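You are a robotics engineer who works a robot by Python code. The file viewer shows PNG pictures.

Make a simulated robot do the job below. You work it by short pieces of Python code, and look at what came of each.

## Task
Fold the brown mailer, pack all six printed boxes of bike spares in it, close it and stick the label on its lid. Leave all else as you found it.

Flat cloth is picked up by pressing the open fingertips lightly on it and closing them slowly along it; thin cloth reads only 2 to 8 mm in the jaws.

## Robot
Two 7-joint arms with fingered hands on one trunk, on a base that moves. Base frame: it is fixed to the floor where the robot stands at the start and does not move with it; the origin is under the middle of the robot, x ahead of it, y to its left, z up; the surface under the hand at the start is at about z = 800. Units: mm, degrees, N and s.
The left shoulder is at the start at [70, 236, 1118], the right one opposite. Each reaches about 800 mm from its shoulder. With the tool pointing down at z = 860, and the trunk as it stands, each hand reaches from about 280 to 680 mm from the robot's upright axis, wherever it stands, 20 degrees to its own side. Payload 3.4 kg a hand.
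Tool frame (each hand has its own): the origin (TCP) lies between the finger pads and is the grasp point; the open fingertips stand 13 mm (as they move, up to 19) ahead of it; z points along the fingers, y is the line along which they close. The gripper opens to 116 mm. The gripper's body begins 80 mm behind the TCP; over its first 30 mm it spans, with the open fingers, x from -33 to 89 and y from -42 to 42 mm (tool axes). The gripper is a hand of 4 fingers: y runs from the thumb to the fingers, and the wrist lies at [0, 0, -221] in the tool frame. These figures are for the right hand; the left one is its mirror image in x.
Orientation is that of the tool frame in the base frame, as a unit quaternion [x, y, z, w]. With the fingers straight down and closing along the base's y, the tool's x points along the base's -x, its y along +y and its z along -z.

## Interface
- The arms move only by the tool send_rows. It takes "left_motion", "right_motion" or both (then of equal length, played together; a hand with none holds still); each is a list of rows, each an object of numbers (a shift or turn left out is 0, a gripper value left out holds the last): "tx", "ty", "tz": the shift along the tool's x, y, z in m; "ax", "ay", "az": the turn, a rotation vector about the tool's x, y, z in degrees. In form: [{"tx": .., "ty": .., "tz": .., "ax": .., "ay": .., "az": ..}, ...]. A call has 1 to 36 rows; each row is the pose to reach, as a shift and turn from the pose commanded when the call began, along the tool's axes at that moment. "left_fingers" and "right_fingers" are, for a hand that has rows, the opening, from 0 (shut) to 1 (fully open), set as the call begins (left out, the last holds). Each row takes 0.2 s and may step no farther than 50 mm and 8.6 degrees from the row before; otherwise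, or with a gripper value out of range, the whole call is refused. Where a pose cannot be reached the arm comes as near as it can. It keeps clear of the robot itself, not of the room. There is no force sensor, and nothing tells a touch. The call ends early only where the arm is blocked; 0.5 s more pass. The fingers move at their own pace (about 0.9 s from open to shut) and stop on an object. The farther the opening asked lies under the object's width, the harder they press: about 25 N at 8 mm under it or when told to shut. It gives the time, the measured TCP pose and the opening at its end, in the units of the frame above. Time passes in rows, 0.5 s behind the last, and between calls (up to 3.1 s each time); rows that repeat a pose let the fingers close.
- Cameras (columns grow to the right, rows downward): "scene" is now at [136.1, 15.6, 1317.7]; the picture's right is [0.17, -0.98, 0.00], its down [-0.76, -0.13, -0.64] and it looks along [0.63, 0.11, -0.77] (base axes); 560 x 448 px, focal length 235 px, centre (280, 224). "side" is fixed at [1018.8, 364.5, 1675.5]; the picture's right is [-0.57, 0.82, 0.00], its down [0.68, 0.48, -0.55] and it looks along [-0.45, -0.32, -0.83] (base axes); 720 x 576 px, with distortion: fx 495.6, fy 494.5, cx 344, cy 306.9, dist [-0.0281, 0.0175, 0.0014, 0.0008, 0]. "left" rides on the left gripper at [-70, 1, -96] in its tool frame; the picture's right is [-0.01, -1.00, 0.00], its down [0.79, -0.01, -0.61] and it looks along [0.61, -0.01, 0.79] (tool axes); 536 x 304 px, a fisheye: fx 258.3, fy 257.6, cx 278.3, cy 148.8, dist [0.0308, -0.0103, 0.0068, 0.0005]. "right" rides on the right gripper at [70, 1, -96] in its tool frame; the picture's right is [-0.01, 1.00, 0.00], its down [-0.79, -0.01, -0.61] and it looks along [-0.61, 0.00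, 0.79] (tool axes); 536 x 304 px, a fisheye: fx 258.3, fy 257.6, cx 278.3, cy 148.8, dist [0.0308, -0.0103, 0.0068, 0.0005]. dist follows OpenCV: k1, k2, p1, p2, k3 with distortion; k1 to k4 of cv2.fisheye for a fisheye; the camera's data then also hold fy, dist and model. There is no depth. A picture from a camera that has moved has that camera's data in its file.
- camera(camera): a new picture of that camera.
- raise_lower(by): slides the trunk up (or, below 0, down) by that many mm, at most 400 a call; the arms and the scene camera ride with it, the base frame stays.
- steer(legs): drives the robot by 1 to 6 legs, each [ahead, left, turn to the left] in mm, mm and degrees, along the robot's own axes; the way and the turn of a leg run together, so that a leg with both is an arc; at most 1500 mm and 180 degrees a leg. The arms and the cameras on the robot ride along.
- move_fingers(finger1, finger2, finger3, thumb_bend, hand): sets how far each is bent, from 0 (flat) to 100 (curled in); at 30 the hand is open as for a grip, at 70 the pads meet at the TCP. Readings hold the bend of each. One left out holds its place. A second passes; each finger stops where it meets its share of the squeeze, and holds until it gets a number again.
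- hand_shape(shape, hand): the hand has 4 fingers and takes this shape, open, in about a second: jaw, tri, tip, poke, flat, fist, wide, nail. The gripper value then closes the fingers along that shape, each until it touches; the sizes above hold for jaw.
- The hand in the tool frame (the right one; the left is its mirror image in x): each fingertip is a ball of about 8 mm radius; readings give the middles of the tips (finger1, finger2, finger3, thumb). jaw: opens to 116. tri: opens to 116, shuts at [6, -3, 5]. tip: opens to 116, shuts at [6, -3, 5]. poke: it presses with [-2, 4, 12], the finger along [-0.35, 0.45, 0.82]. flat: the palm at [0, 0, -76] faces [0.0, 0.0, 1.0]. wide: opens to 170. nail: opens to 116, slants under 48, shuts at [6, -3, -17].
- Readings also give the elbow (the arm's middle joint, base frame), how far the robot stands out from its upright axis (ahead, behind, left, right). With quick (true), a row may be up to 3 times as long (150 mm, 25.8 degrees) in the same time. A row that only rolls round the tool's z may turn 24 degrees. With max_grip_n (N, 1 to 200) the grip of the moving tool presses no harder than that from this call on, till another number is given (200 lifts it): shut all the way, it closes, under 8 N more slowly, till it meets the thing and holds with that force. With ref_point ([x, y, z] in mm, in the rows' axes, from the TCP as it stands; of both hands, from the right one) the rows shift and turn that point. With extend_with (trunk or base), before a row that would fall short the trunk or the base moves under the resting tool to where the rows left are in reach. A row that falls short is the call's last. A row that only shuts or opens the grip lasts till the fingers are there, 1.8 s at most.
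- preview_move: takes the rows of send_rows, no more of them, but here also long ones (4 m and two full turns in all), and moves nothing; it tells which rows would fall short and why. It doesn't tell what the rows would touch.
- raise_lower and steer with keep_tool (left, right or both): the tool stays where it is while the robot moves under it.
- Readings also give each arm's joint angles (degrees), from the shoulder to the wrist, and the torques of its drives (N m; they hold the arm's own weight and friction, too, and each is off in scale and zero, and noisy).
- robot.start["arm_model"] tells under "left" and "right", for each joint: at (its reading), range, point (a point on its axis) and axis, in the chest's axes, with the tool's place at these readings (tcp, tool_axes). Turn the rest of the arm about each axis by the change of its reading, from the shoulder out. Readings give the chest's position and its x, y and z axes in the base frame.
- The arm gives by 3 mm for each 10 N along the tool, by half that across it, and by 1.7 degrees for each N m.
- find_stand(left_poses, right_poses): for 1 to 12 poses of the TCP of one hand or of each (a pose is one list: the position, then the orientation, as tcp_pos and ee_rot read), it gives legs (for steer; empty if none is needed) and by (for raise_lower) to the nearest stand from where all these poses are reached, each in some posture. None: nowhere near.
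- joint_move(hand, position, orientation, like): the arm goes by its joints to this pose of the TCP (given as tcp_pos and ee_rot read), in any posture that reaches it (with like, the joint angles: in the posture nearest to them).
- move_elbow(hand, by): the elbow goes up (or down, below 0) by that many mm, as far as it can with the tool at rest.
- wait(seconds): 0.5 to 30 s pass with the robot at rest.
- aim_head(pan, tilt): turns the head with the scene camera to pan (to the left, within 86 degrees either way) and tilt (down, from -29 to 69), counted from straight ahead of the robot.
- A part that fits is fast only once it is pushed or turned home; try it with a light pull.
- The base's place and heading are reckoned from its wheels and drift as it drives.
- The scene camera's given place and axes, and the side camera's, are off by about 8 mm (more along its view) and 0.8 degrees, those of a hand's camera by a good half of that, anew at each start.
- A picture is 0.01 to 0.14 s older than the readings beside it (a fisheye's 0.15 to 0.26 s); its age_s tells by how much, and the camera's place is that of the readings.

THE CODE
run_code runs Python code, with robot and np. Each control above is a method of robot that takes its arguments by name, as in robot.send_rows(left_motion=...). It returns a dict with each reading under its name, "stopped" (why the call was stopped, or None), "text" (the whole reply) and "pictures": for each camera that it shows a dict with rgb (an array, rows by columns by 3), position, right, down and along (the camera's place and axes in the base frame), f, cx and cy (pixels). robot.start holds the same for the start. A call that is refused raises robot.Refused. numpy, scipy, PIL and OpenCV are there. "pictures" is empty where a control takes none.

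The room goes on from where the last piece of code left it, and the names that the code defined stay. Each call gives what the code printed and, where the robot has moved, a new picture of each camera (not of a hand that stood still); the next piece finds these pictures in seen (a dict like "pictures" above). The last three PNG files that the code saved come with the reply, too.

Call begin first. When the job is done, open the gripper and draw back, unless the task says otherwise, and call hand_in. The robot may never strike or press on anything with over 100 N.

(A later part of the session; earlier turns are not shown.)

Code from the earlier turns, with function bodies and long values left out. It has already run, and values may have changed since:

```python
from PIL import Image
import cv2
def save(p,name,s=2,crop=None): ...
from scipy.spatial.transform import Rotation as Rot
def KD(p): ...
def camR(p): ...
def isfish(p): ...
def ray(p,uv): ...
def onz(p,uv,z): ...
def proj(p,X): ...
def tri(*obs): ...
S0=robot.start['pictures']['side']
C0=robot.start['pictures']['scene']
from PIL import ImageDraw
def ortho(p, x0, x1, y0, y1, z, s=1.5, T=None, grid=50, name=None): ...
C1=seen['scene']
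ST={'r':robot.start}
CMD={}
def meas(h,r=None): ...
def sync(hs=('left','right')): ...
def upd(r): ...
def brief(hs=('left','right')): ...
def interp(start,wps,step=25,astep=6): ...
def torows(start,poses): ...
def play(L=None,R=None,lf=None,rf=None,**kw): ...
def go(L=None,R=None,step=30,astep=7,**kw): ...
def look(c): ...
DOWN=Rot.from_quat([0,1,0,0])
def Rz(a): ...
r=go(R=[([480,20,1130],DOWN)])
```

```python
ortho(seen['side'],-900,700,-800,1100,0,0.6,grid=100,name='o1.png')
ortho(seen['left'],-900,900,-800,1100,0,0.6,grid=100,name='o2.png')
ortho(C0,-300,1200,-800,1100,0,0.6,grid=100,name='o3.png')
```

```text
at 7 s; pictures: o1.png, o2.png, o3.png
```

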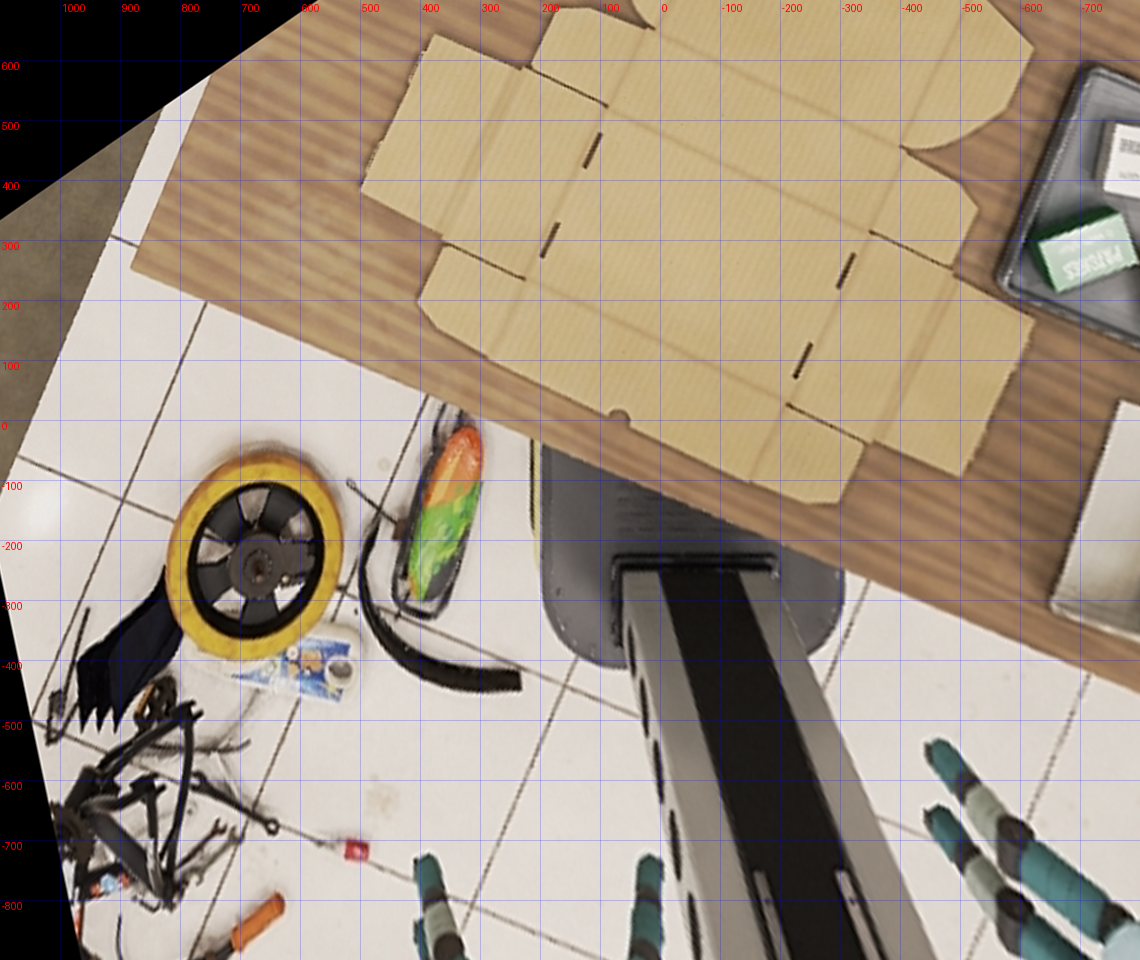

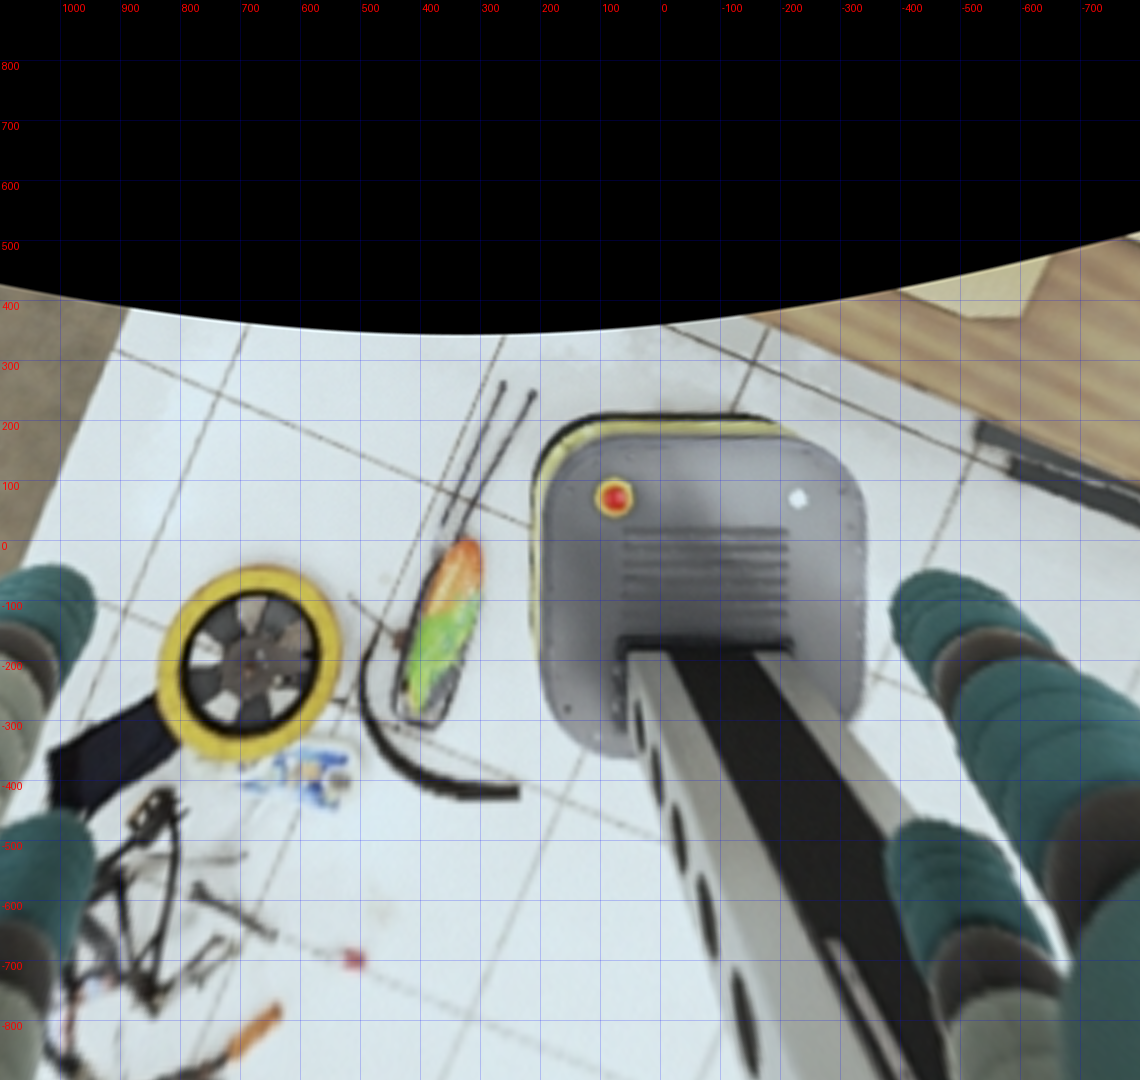

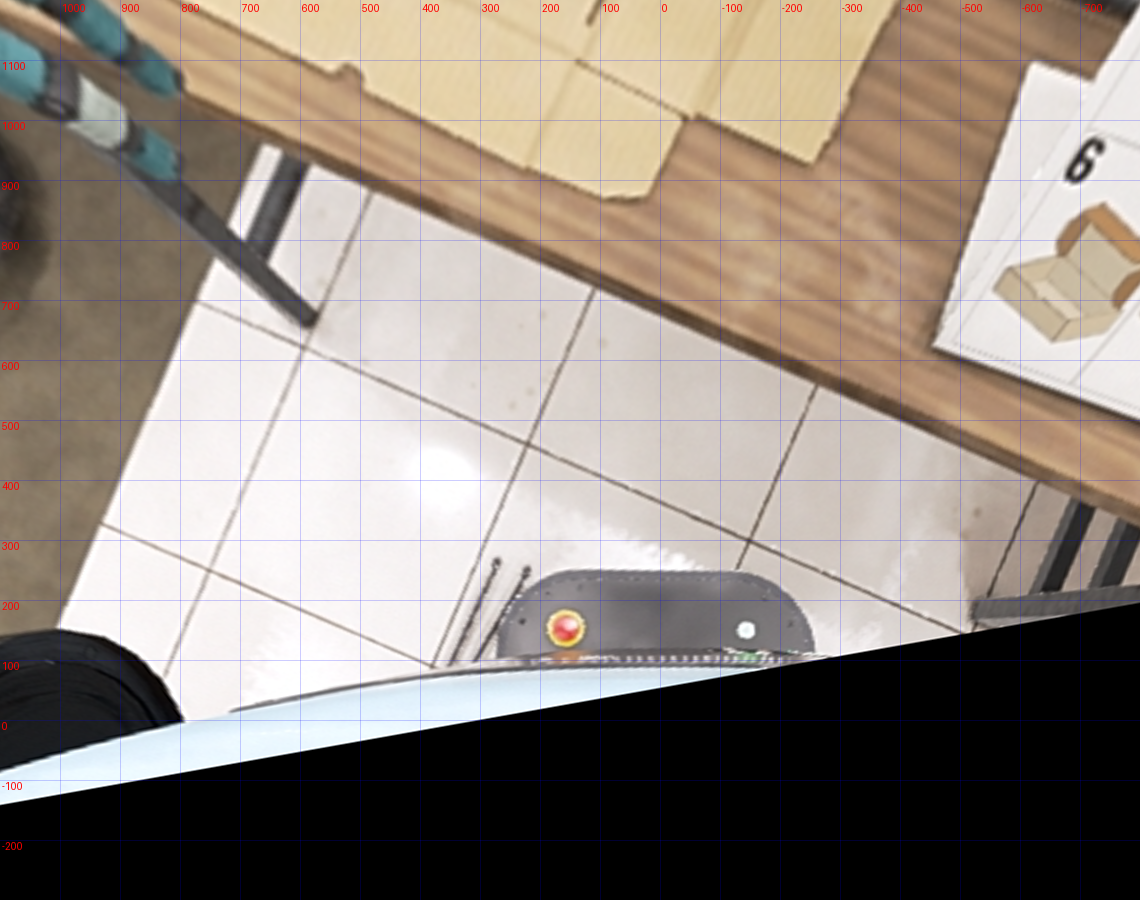

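```python
r=go(L=[([400,300,1160],DOWN)],R=[([420,-250,1170],DOWN)]); brief()
r=upd(robot.steer(legs=[[0,0,-48]])); sync(); brief()
r=upd(robot.aim_head(pan=0,tilt=52))
p=look('scene'); save(p,'a.png',4,crop=(130,100,480,350))
ortho(look('left'),-900,900,-800,1100,0,0.6,grid=100,name='o2.png')
```

```text
left p [ 397.1  297.2 1162. ] err [-2.9 -2.8  2. ] rerr 0.2 open 115.9 q [  79.6   68.7  -53.7  116.3   98.5 -115.2  138.2] elb [ 192.8  484.8 1247.8]
right p [ 418.3 -251.9 1171.3] err [-1.7 -1.9  1.3] rerr 0.4 open 116.0 q [  98.2   61.2  -74.   111.9  102.5 -109.6  -36.6] elb [ 222.9 -460.9 1284.1]
t 9.9 base [3.9, -0.4, 0.1] chest [1.9, 0.2, 1255.3]
left p [ 487.8  -96.3 1161.9] err [0. 0. 0.] rerr 0.0 open 115.9 q [  79.6   68.7  -53.7  116.4   98.5 -115.3  138.2] elb [ 487.7  179.4 1251. ]
right p [  93.1 -479.2 1171. ] err [0. 0. 0.] rerr 0.0 open 116.0 q [  98.2   61.2  -74.   111.9  102.5 -109.6  -36.6] elb [-194.5 -473.4 1285.6]
t 12.6 base [5.7, 2.5, -48.0] chest [1.8, -2.0, 1254.8]
at 14 s; pictures: scene, right, left, side, a.png, o2.png
```

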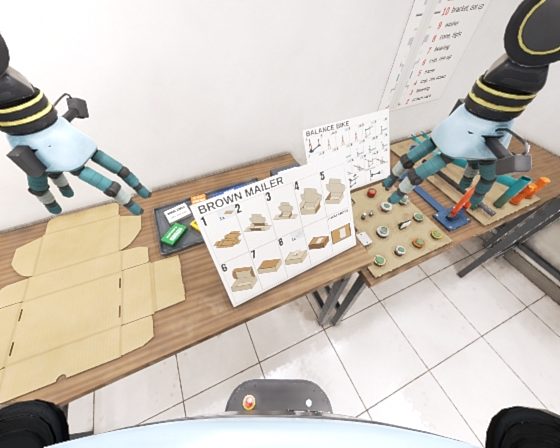

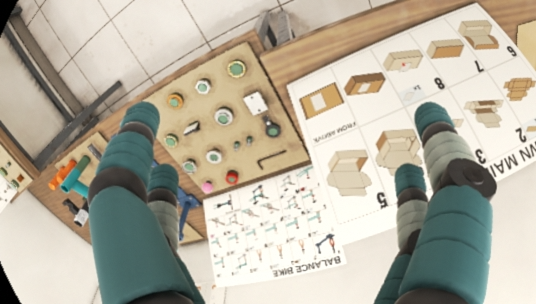

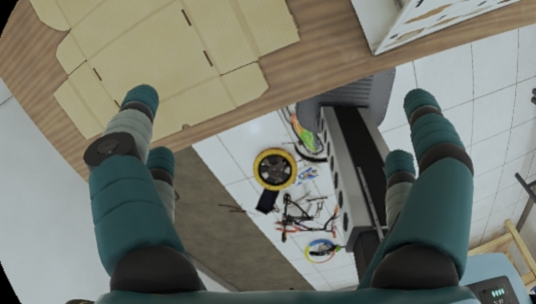

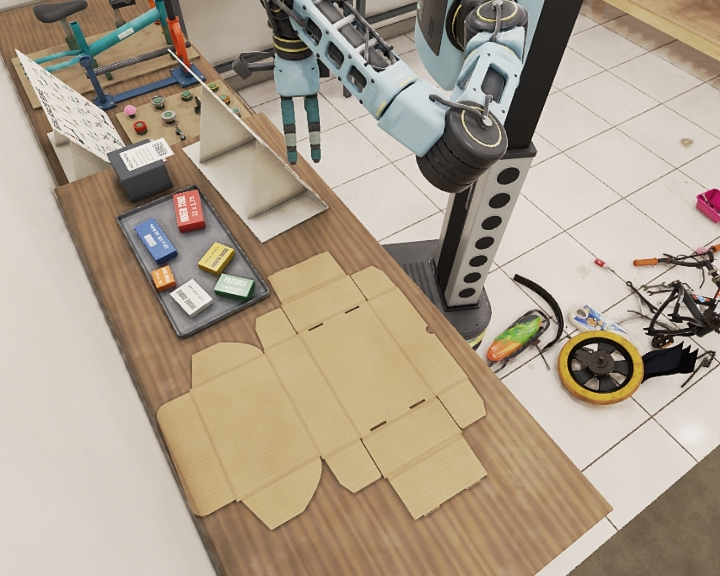

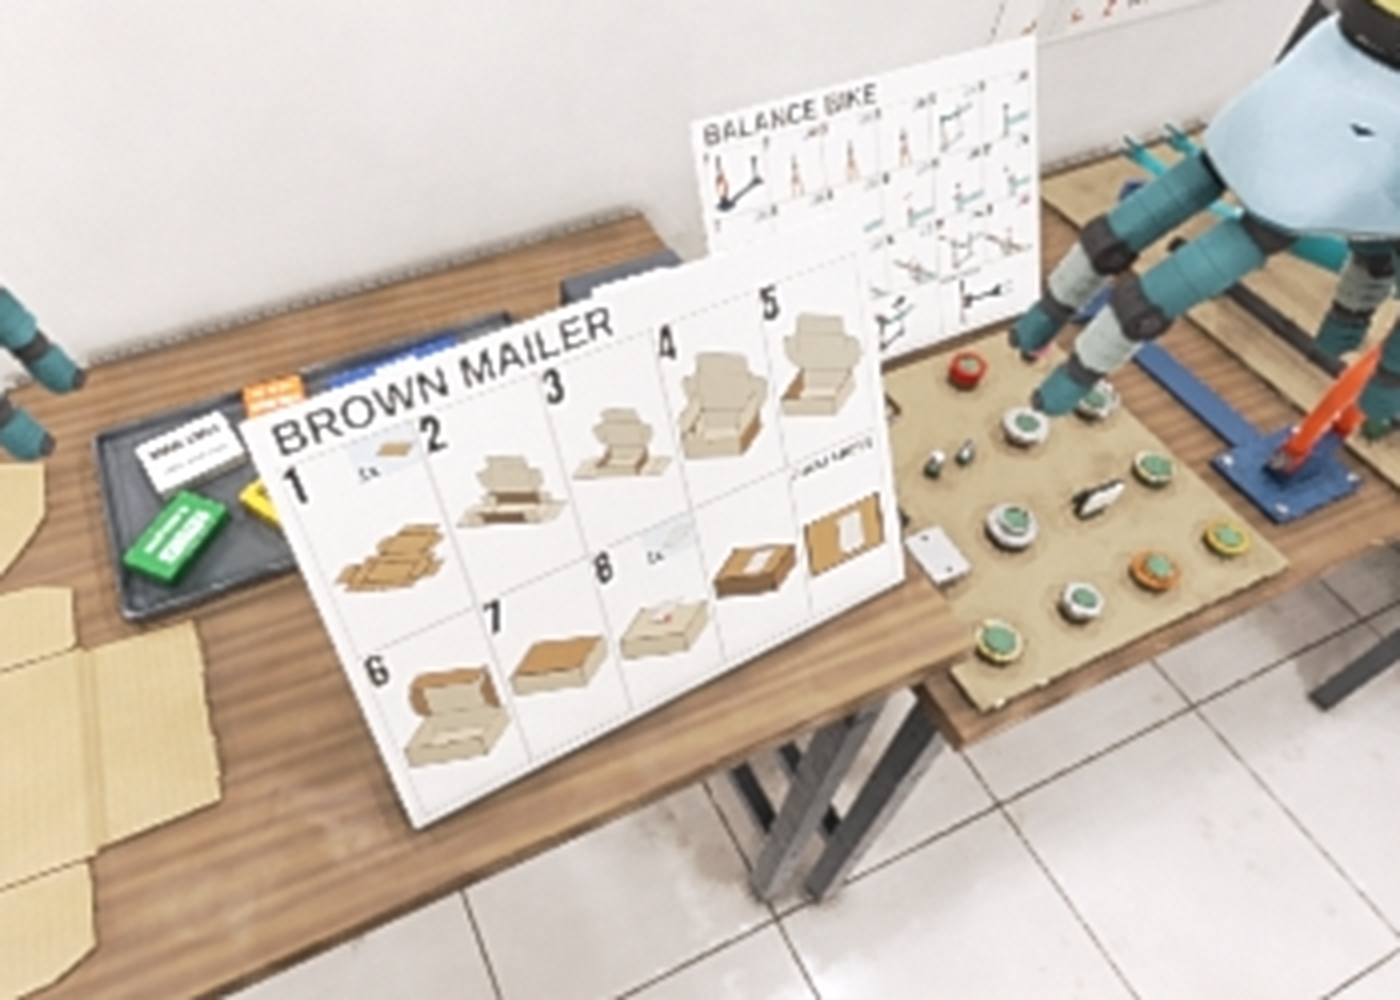

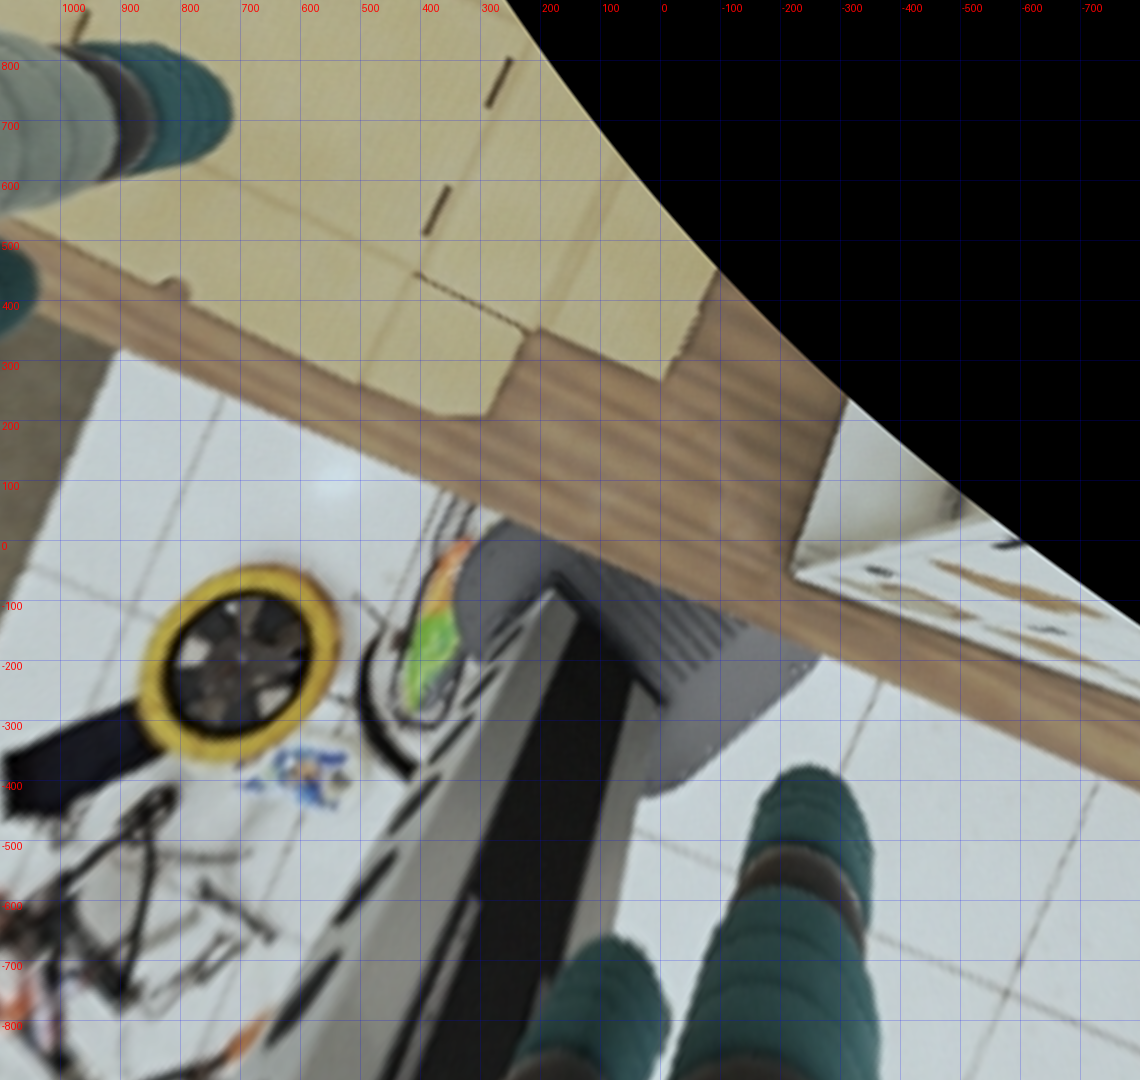

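```python
def frame(z,y):
    z=np.array(z,float);z/=np.linalg.norm(z); y=np.array(y,float); y=y-z*(y@z); y/=np.linalg.norm(y)
    return Rot.from_matrix(np.c_[np.cross(y,z),y,z])
def prev(L=None,R=None):
    a={}
    if L: a['left_motion']=torows(CMD['left'],[(np.array(p,float),q) for p,q in L])
    if R: a['right_motion']=torows(CMD['right'],[(np.array(p,float),q) for p,q in R])
    r=robot.preview_move(**a); print(r['text']); return r
Rb=Rz(-19)*Rot.from_euler('y',-22,degrees=True)*DOWN
print(Rb.as_matrix())
prev(R=[([200,-400,1100],Rb),([215,-385,1010],Rb)])
```

```text
[[-0.88  0.33  0.35]
 [ 0.3   0.95 -0.12]
 [-0.37  0.   -0.93]]
every row is in reach
right fingertips at the last pose, as now bent (base frame): [[222.0, -317.0, 998.0], [255.0, -328.0, 1013.0], [212.0, -453.0, 1012.0], [179.0, -442.0, 998.0]]
at 14 s; pictures: scene, side
```

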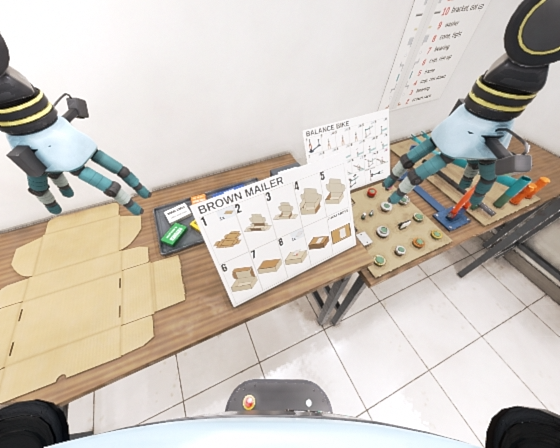

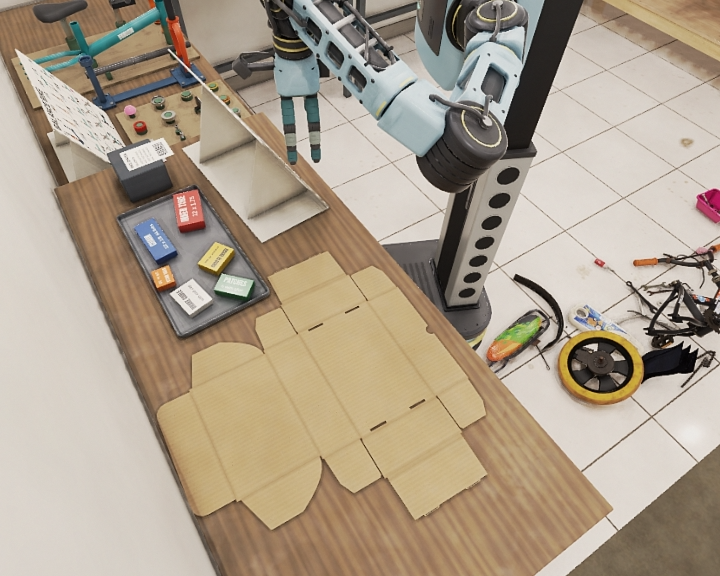

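```python
Cb=seen['scene']
r=go(R=[([200,-400,1100],Rb),([240,-390,1030],Rb)]); brief(['right'])
p=look('right')
TL=np.array([478,-226,1060.]);BL=np.array([325,-165,805.]);BR=onz(Cb,(356,245),805)[0];print(BR)
ey=(BL-BR)/np.linalg.norm(BL-BR); ex=TL-BL; ex-=ey*(ex@ey); ex/=np.linalg.norm(ex)
TB=np.eye(4);TB[:3,:3]=np.c_[ex,ey,np.cross(ex,ey)];TB[:3,3]=BL
ortho(p,-20,330,-460,20,0,3,T=TB,grid=0,name='a.png')
```

```text
right p [ 241.  -388.6 1030.7] err [1.  1.4 0.7] rerr 0.2 open 116.0 q [ 82.   45.6 -84.9 123.3  68.5 -78.  -40.2] elb [-121.  -483.5 1225.5]
t 16.4 base [5.7, 2.6, -48.0] chest [2.3, -2.0, 1252.9]
[ 185.79 -576.17  805.  ]
at 16 s; pictures: scene, right, side, a.png
```

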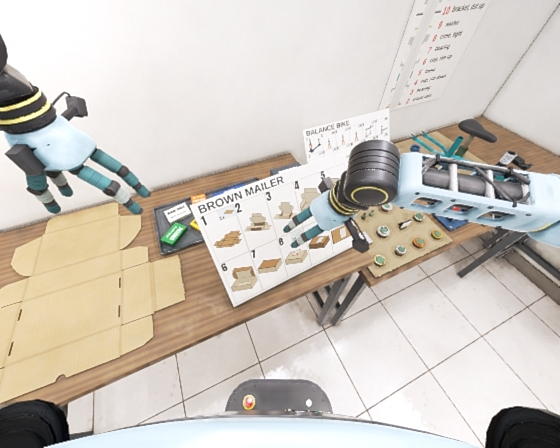

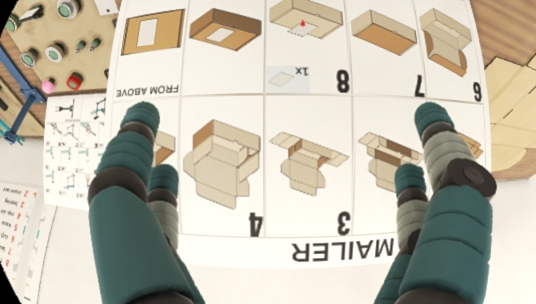

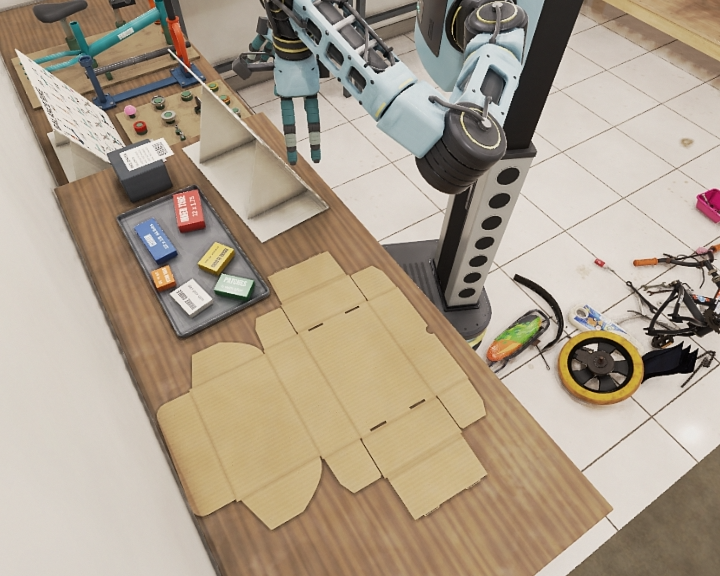

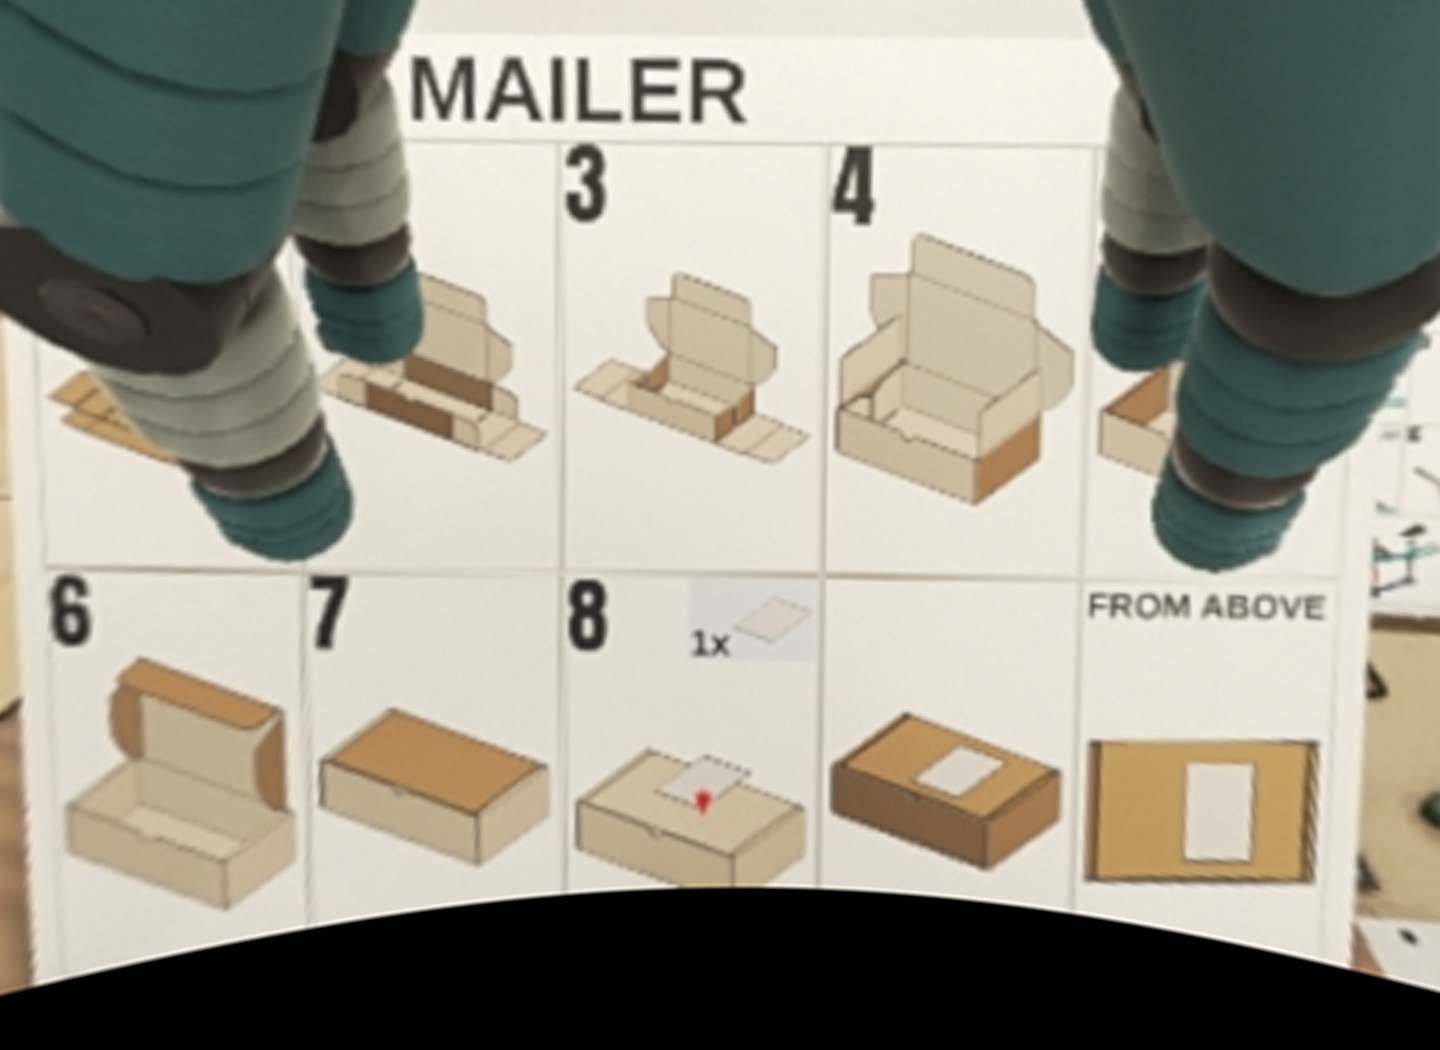

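```python
r=go(R=[(np.array([260,-390,1030])+ey*95,Rb)]); p=look('right')
I1=ortho(p,100,270,-260,0,0,3,T=TB,grid=0)
r=go(R=[(np.array([260,-390,1030])-ey*130,Rb)]); p=look('right')
I2=ortho(p,100,270,-450,-230,0,3,T=TB,grid=0)
I=Image.new('RGB',(I1.width+I2.width,I1.height));I.paste(I1,(0,0));I.paste(I2,(I1.width,0));I.save('a.png')
r=go(R=[([150,-480,1170],Rz(-48)*DOWN)]); brief()
```

```text
left p [ 487.4  -95.5 1161.1] err [-0.4  0.8 -0.8] rerr 0.3 open 115.9 q [  76.3   68.6  -51.   116.9   97.3 -115.4  138.2] elb [ 490.3  180.4 1248.9]
right p [ 150.  -478.7 1168.5] err [ 0.   1.3 -1.5] rerr 0.3 open 116.0 q [  98.5   50.3  -77.2  102.6   99.9 -107.3  -35.5] elb [-142.6 -481.1 1294.8]
t 21.8 base [5.7, 2.6, -48.0] chest [1.6, -2.7, 1259.7]
at 22 s; pictures: scene, right, side, a.png
```

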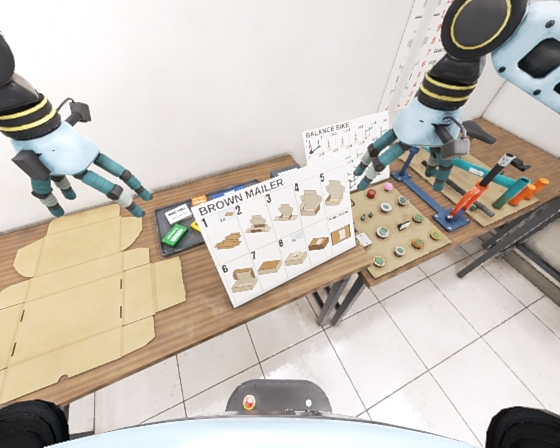

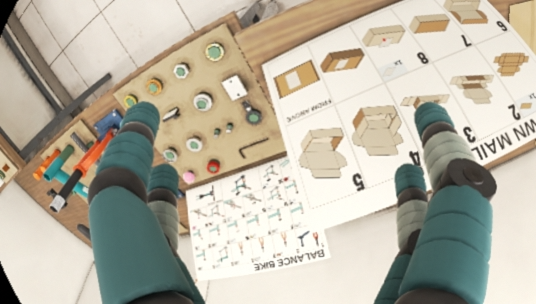

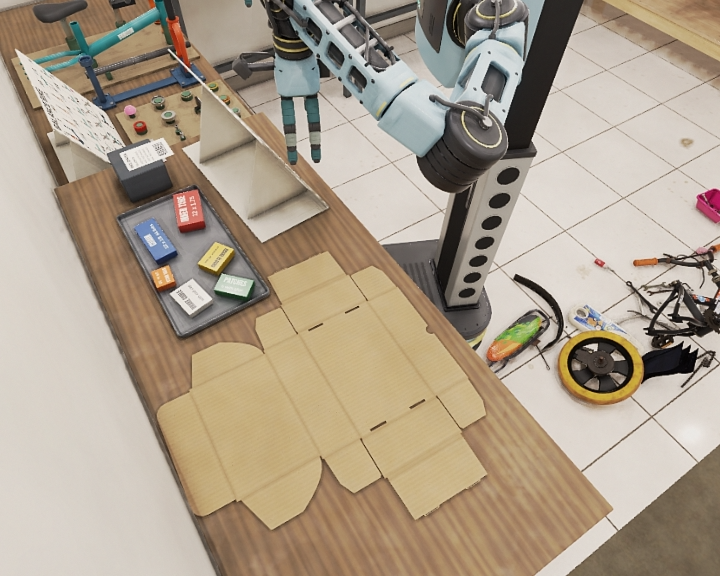

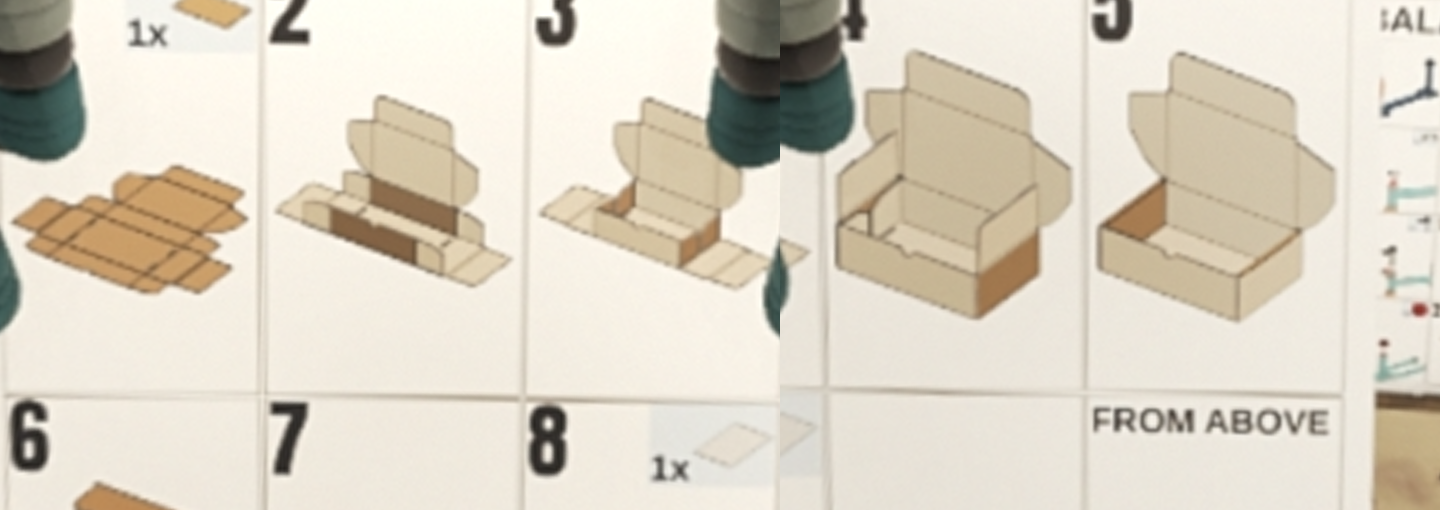

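```python
r=upd(robot.steer(legs=[[0,0,22.5]])); sync(); brief()
r=upd(robot.aim_head(pan=70,tilt=40))
p=look('scene'); save(p,'a.png',2)
ortho(p,-600,1500,-200,2000,0,0.5,grid=100,name='o2.png')
```

```text
left p [ 487.7   95.5 1161.6] err [0. 0. 0.] rerr 0.0 open 115.9 q [  76.3   68.5  -51.   116.9   97.4 -115.4  138.2] elb [ 382.2  352.1 1249.5]
right p [ 321.1 -387.6 1169.9] err [0. 0. 0.] rerr 0.0 open 116.0 q [  98.5   50.2  -77.2  102.5   99.9 -107.4  -35.5] elb [  51.3 -501.1 1296.5]
t 23.5 base [-0.3, -0.9, -25.5] chest [3.5, -1.4, 1260.3]
at 25 s; pictures: scene, right, left, side, a.png, o2.png
```

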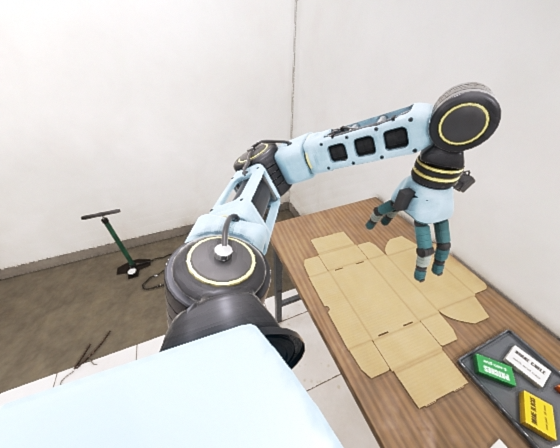

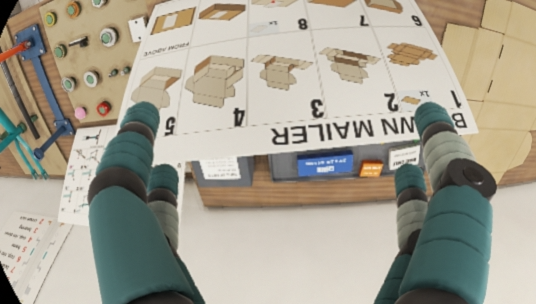

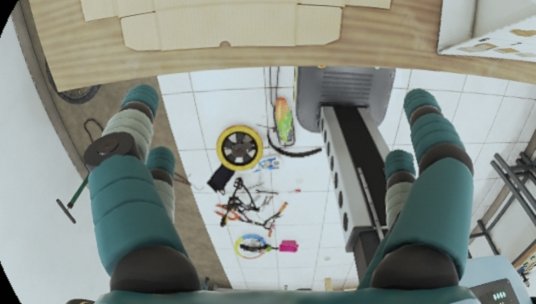

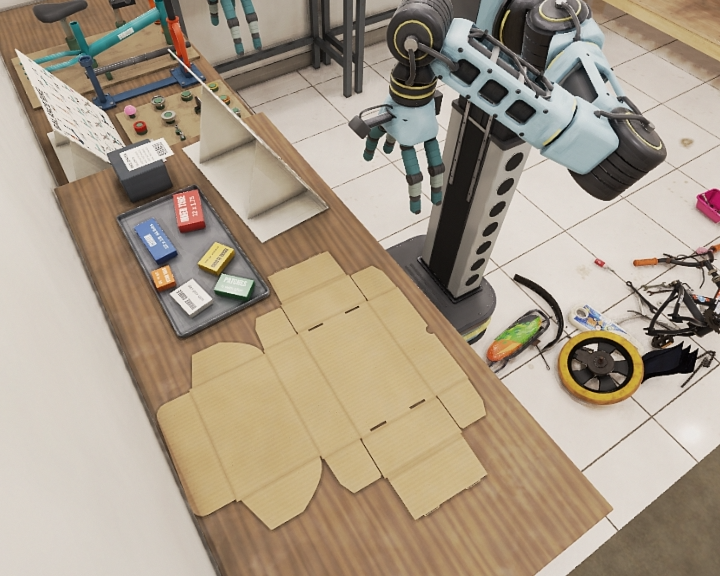

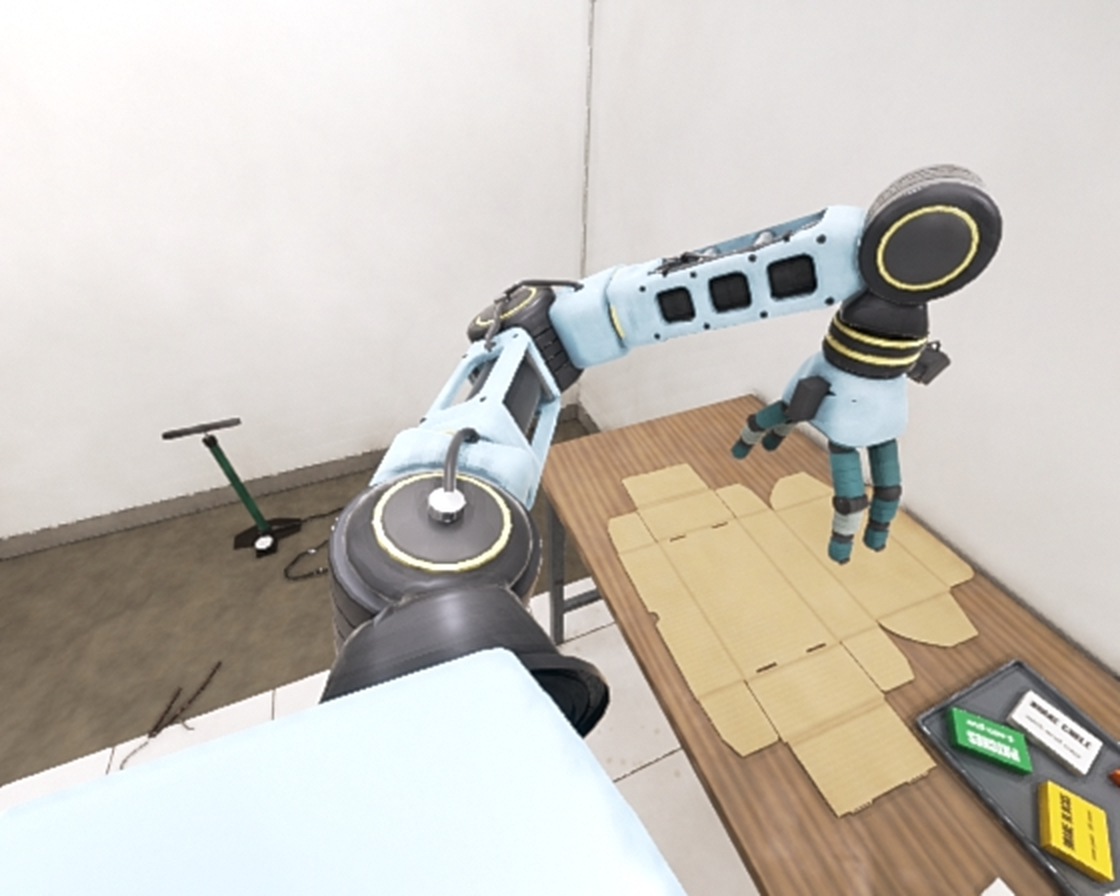

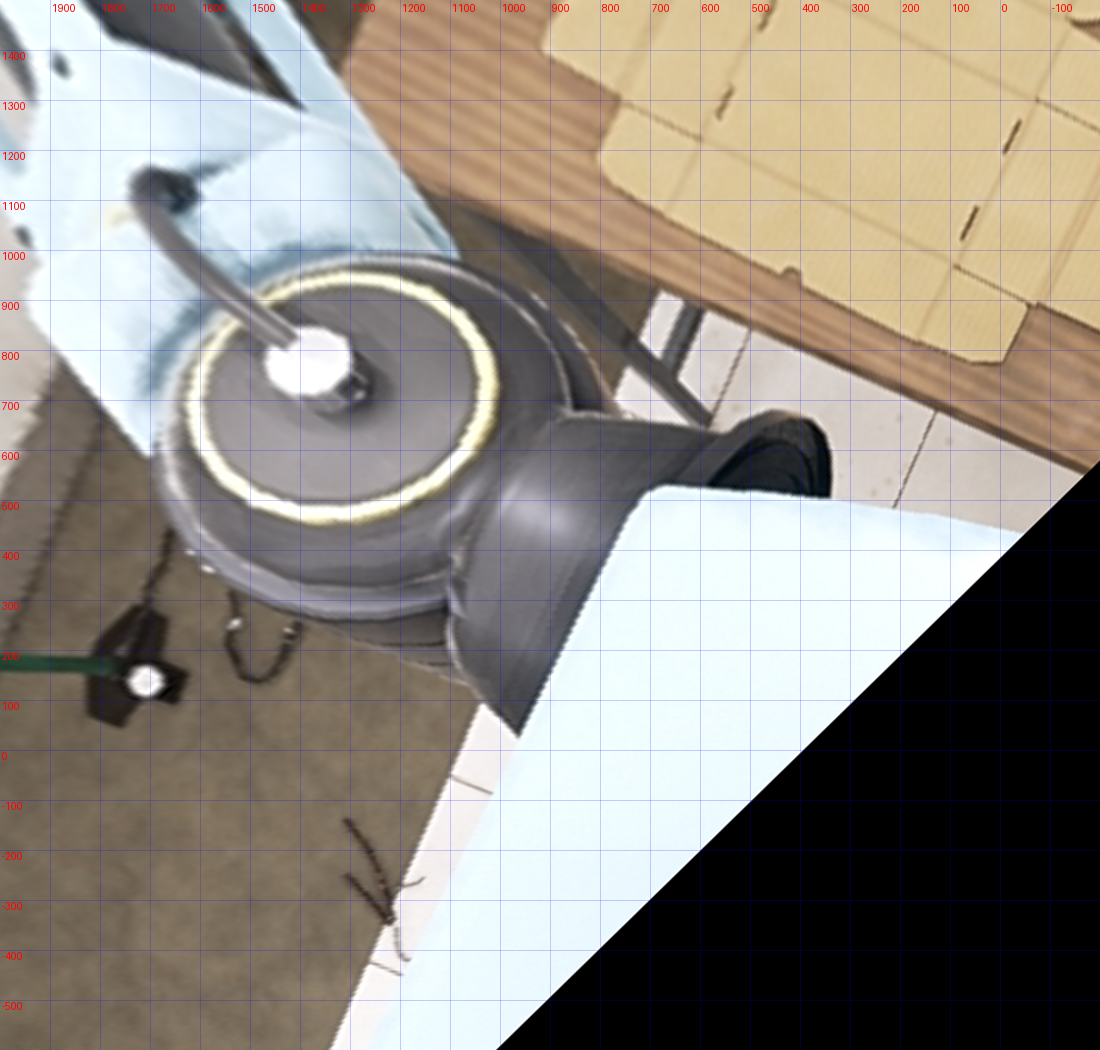

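```python
r=upd(robot.aim_head(pan=0,tilt=58))
r=upd(robot.steer(legs=[[90,0,0],[0,403,0]])); sync(); brief(); print(r['text'][-600:])
```

```text
STOPPED: stopped in leg 2: the robot was blocked (the scanner: something stands in the base's way); the commanded pose is now the measured one
left p [ 615.4  154.8 1161.1] err [0. 0. 0.] rerr 0.0 open 115.9 q [  76.3   68.5  -51.   116.9   97.4 -115.4  138.2] elb [ 506.4  410.7 1251.7]
right p [ 449.  -329.1 1169.9] err [0. 0. 0.] rerr 0.0 open 116.0 q [  98.5   50.2  -77.2  102.5   99.9 -107.4  -35.5] elb [ 181.  -442.9 1296.2]
t 33.5 base [129.2, 58.2, -25.3] chest [131.2, 57.3, 1260.6]
2, 5.2]]
right_joint angles: [98.5, 50.2, -77.2, 102.5, 99.9, -107.4, -35.5]
right_joint torques: [10.41, -0.77, 5.27, -1.54, 0.04, -0.02, 0.01]
right_elbow: [181.0, -442.9, 1296.2]
trunk travel left (down, up): [-767.0, 173.0]
robot x, y, heading: [129.2, 58.2, -25.3]
stands out: [507.0, 263.0, 556.0, 498.0]
chest position: [131.2, 57.3, 1260.6]
chest axes: [[0.9019, -0.432, -0.0025], [0.432, 0.9019, -0.0003], [0.0024, -0.0008, 1.0]]
head pan, tilt: [0.0, 58.1]
stopped in leg 2: the robot was blocked (the scanner: something stands in the base's way); the commanded pose is now the measured one
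at 34 s; pictures: scene, right, left, side
```

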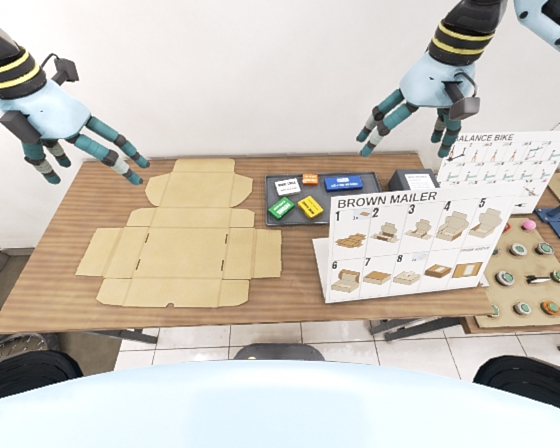

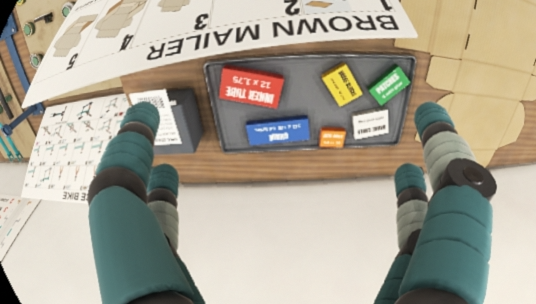

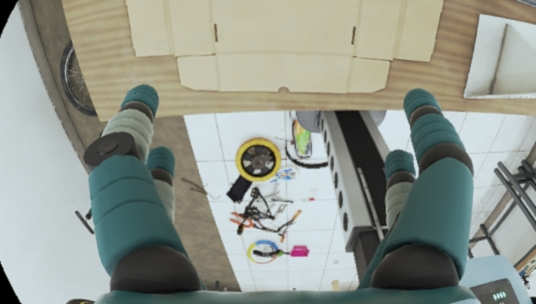

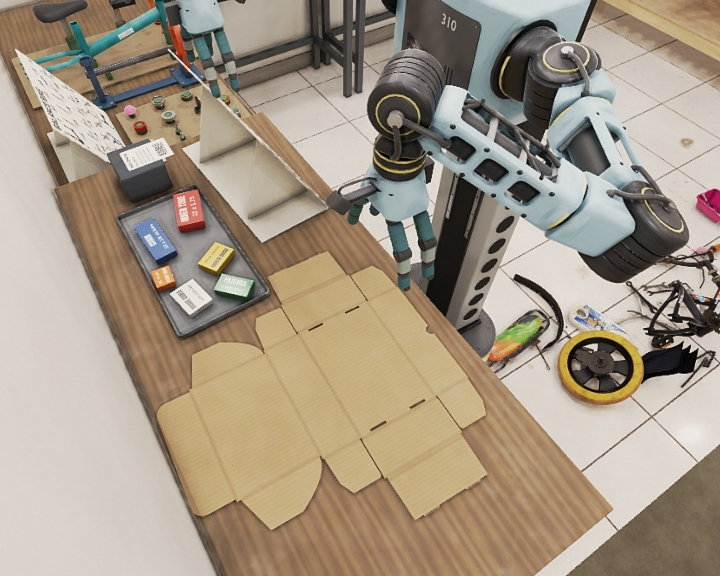

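```python
def Tz(a,p):
    T=np.eye(4);T[:3,:3]=Rz(a).as_matrix();T[:3,3]=p;return T
T0=Tz(-25.5,[0,0,0])
Cs=seen['scene'];Rs=seen['right'];Ls=seen['left']
def rob(p):
    x,y,h=ST['r']['robot x, y, heading']; return Rz(h).apply(p)+[x,y,0]
def robR(R): return Rz(ST['r']['robot x, y, heading'][2])*R
r=go(L=[(rob([200,400,1050]),robR(DOWN))]); brief()
p=look('left'); save(p,'a.png',2.5)
ortho(p,-600,500,-300,1000,0,0.9,T=T0,grid=100,name='o2.png')
```

```text
left p [ 521.2  282.4 1082.6] err [ 40.24 -51.96  32.6 ] rerr 0.4 open 115.9 q [ 70.7 118.2 -63.7 143.9 102.9 -87.8 118. ] elb [ 316.5  509.7 1308.6]
right p [ 449.7 -329.1 1169.6] err [ 0.7  0.  -0.3] rerr 0.0 open 116.0 q [  98.4   50.1  -77.3  102.2   99.7 -107.3  -35.7] elb [ 182.3 -442.  1297.2]
t 35.5 base [129.2, 58.2, -25.3] chest [131.3, 57.6, 1261.4]
at 36 s; pictures: scene, left, side, a.png, o2.png
```

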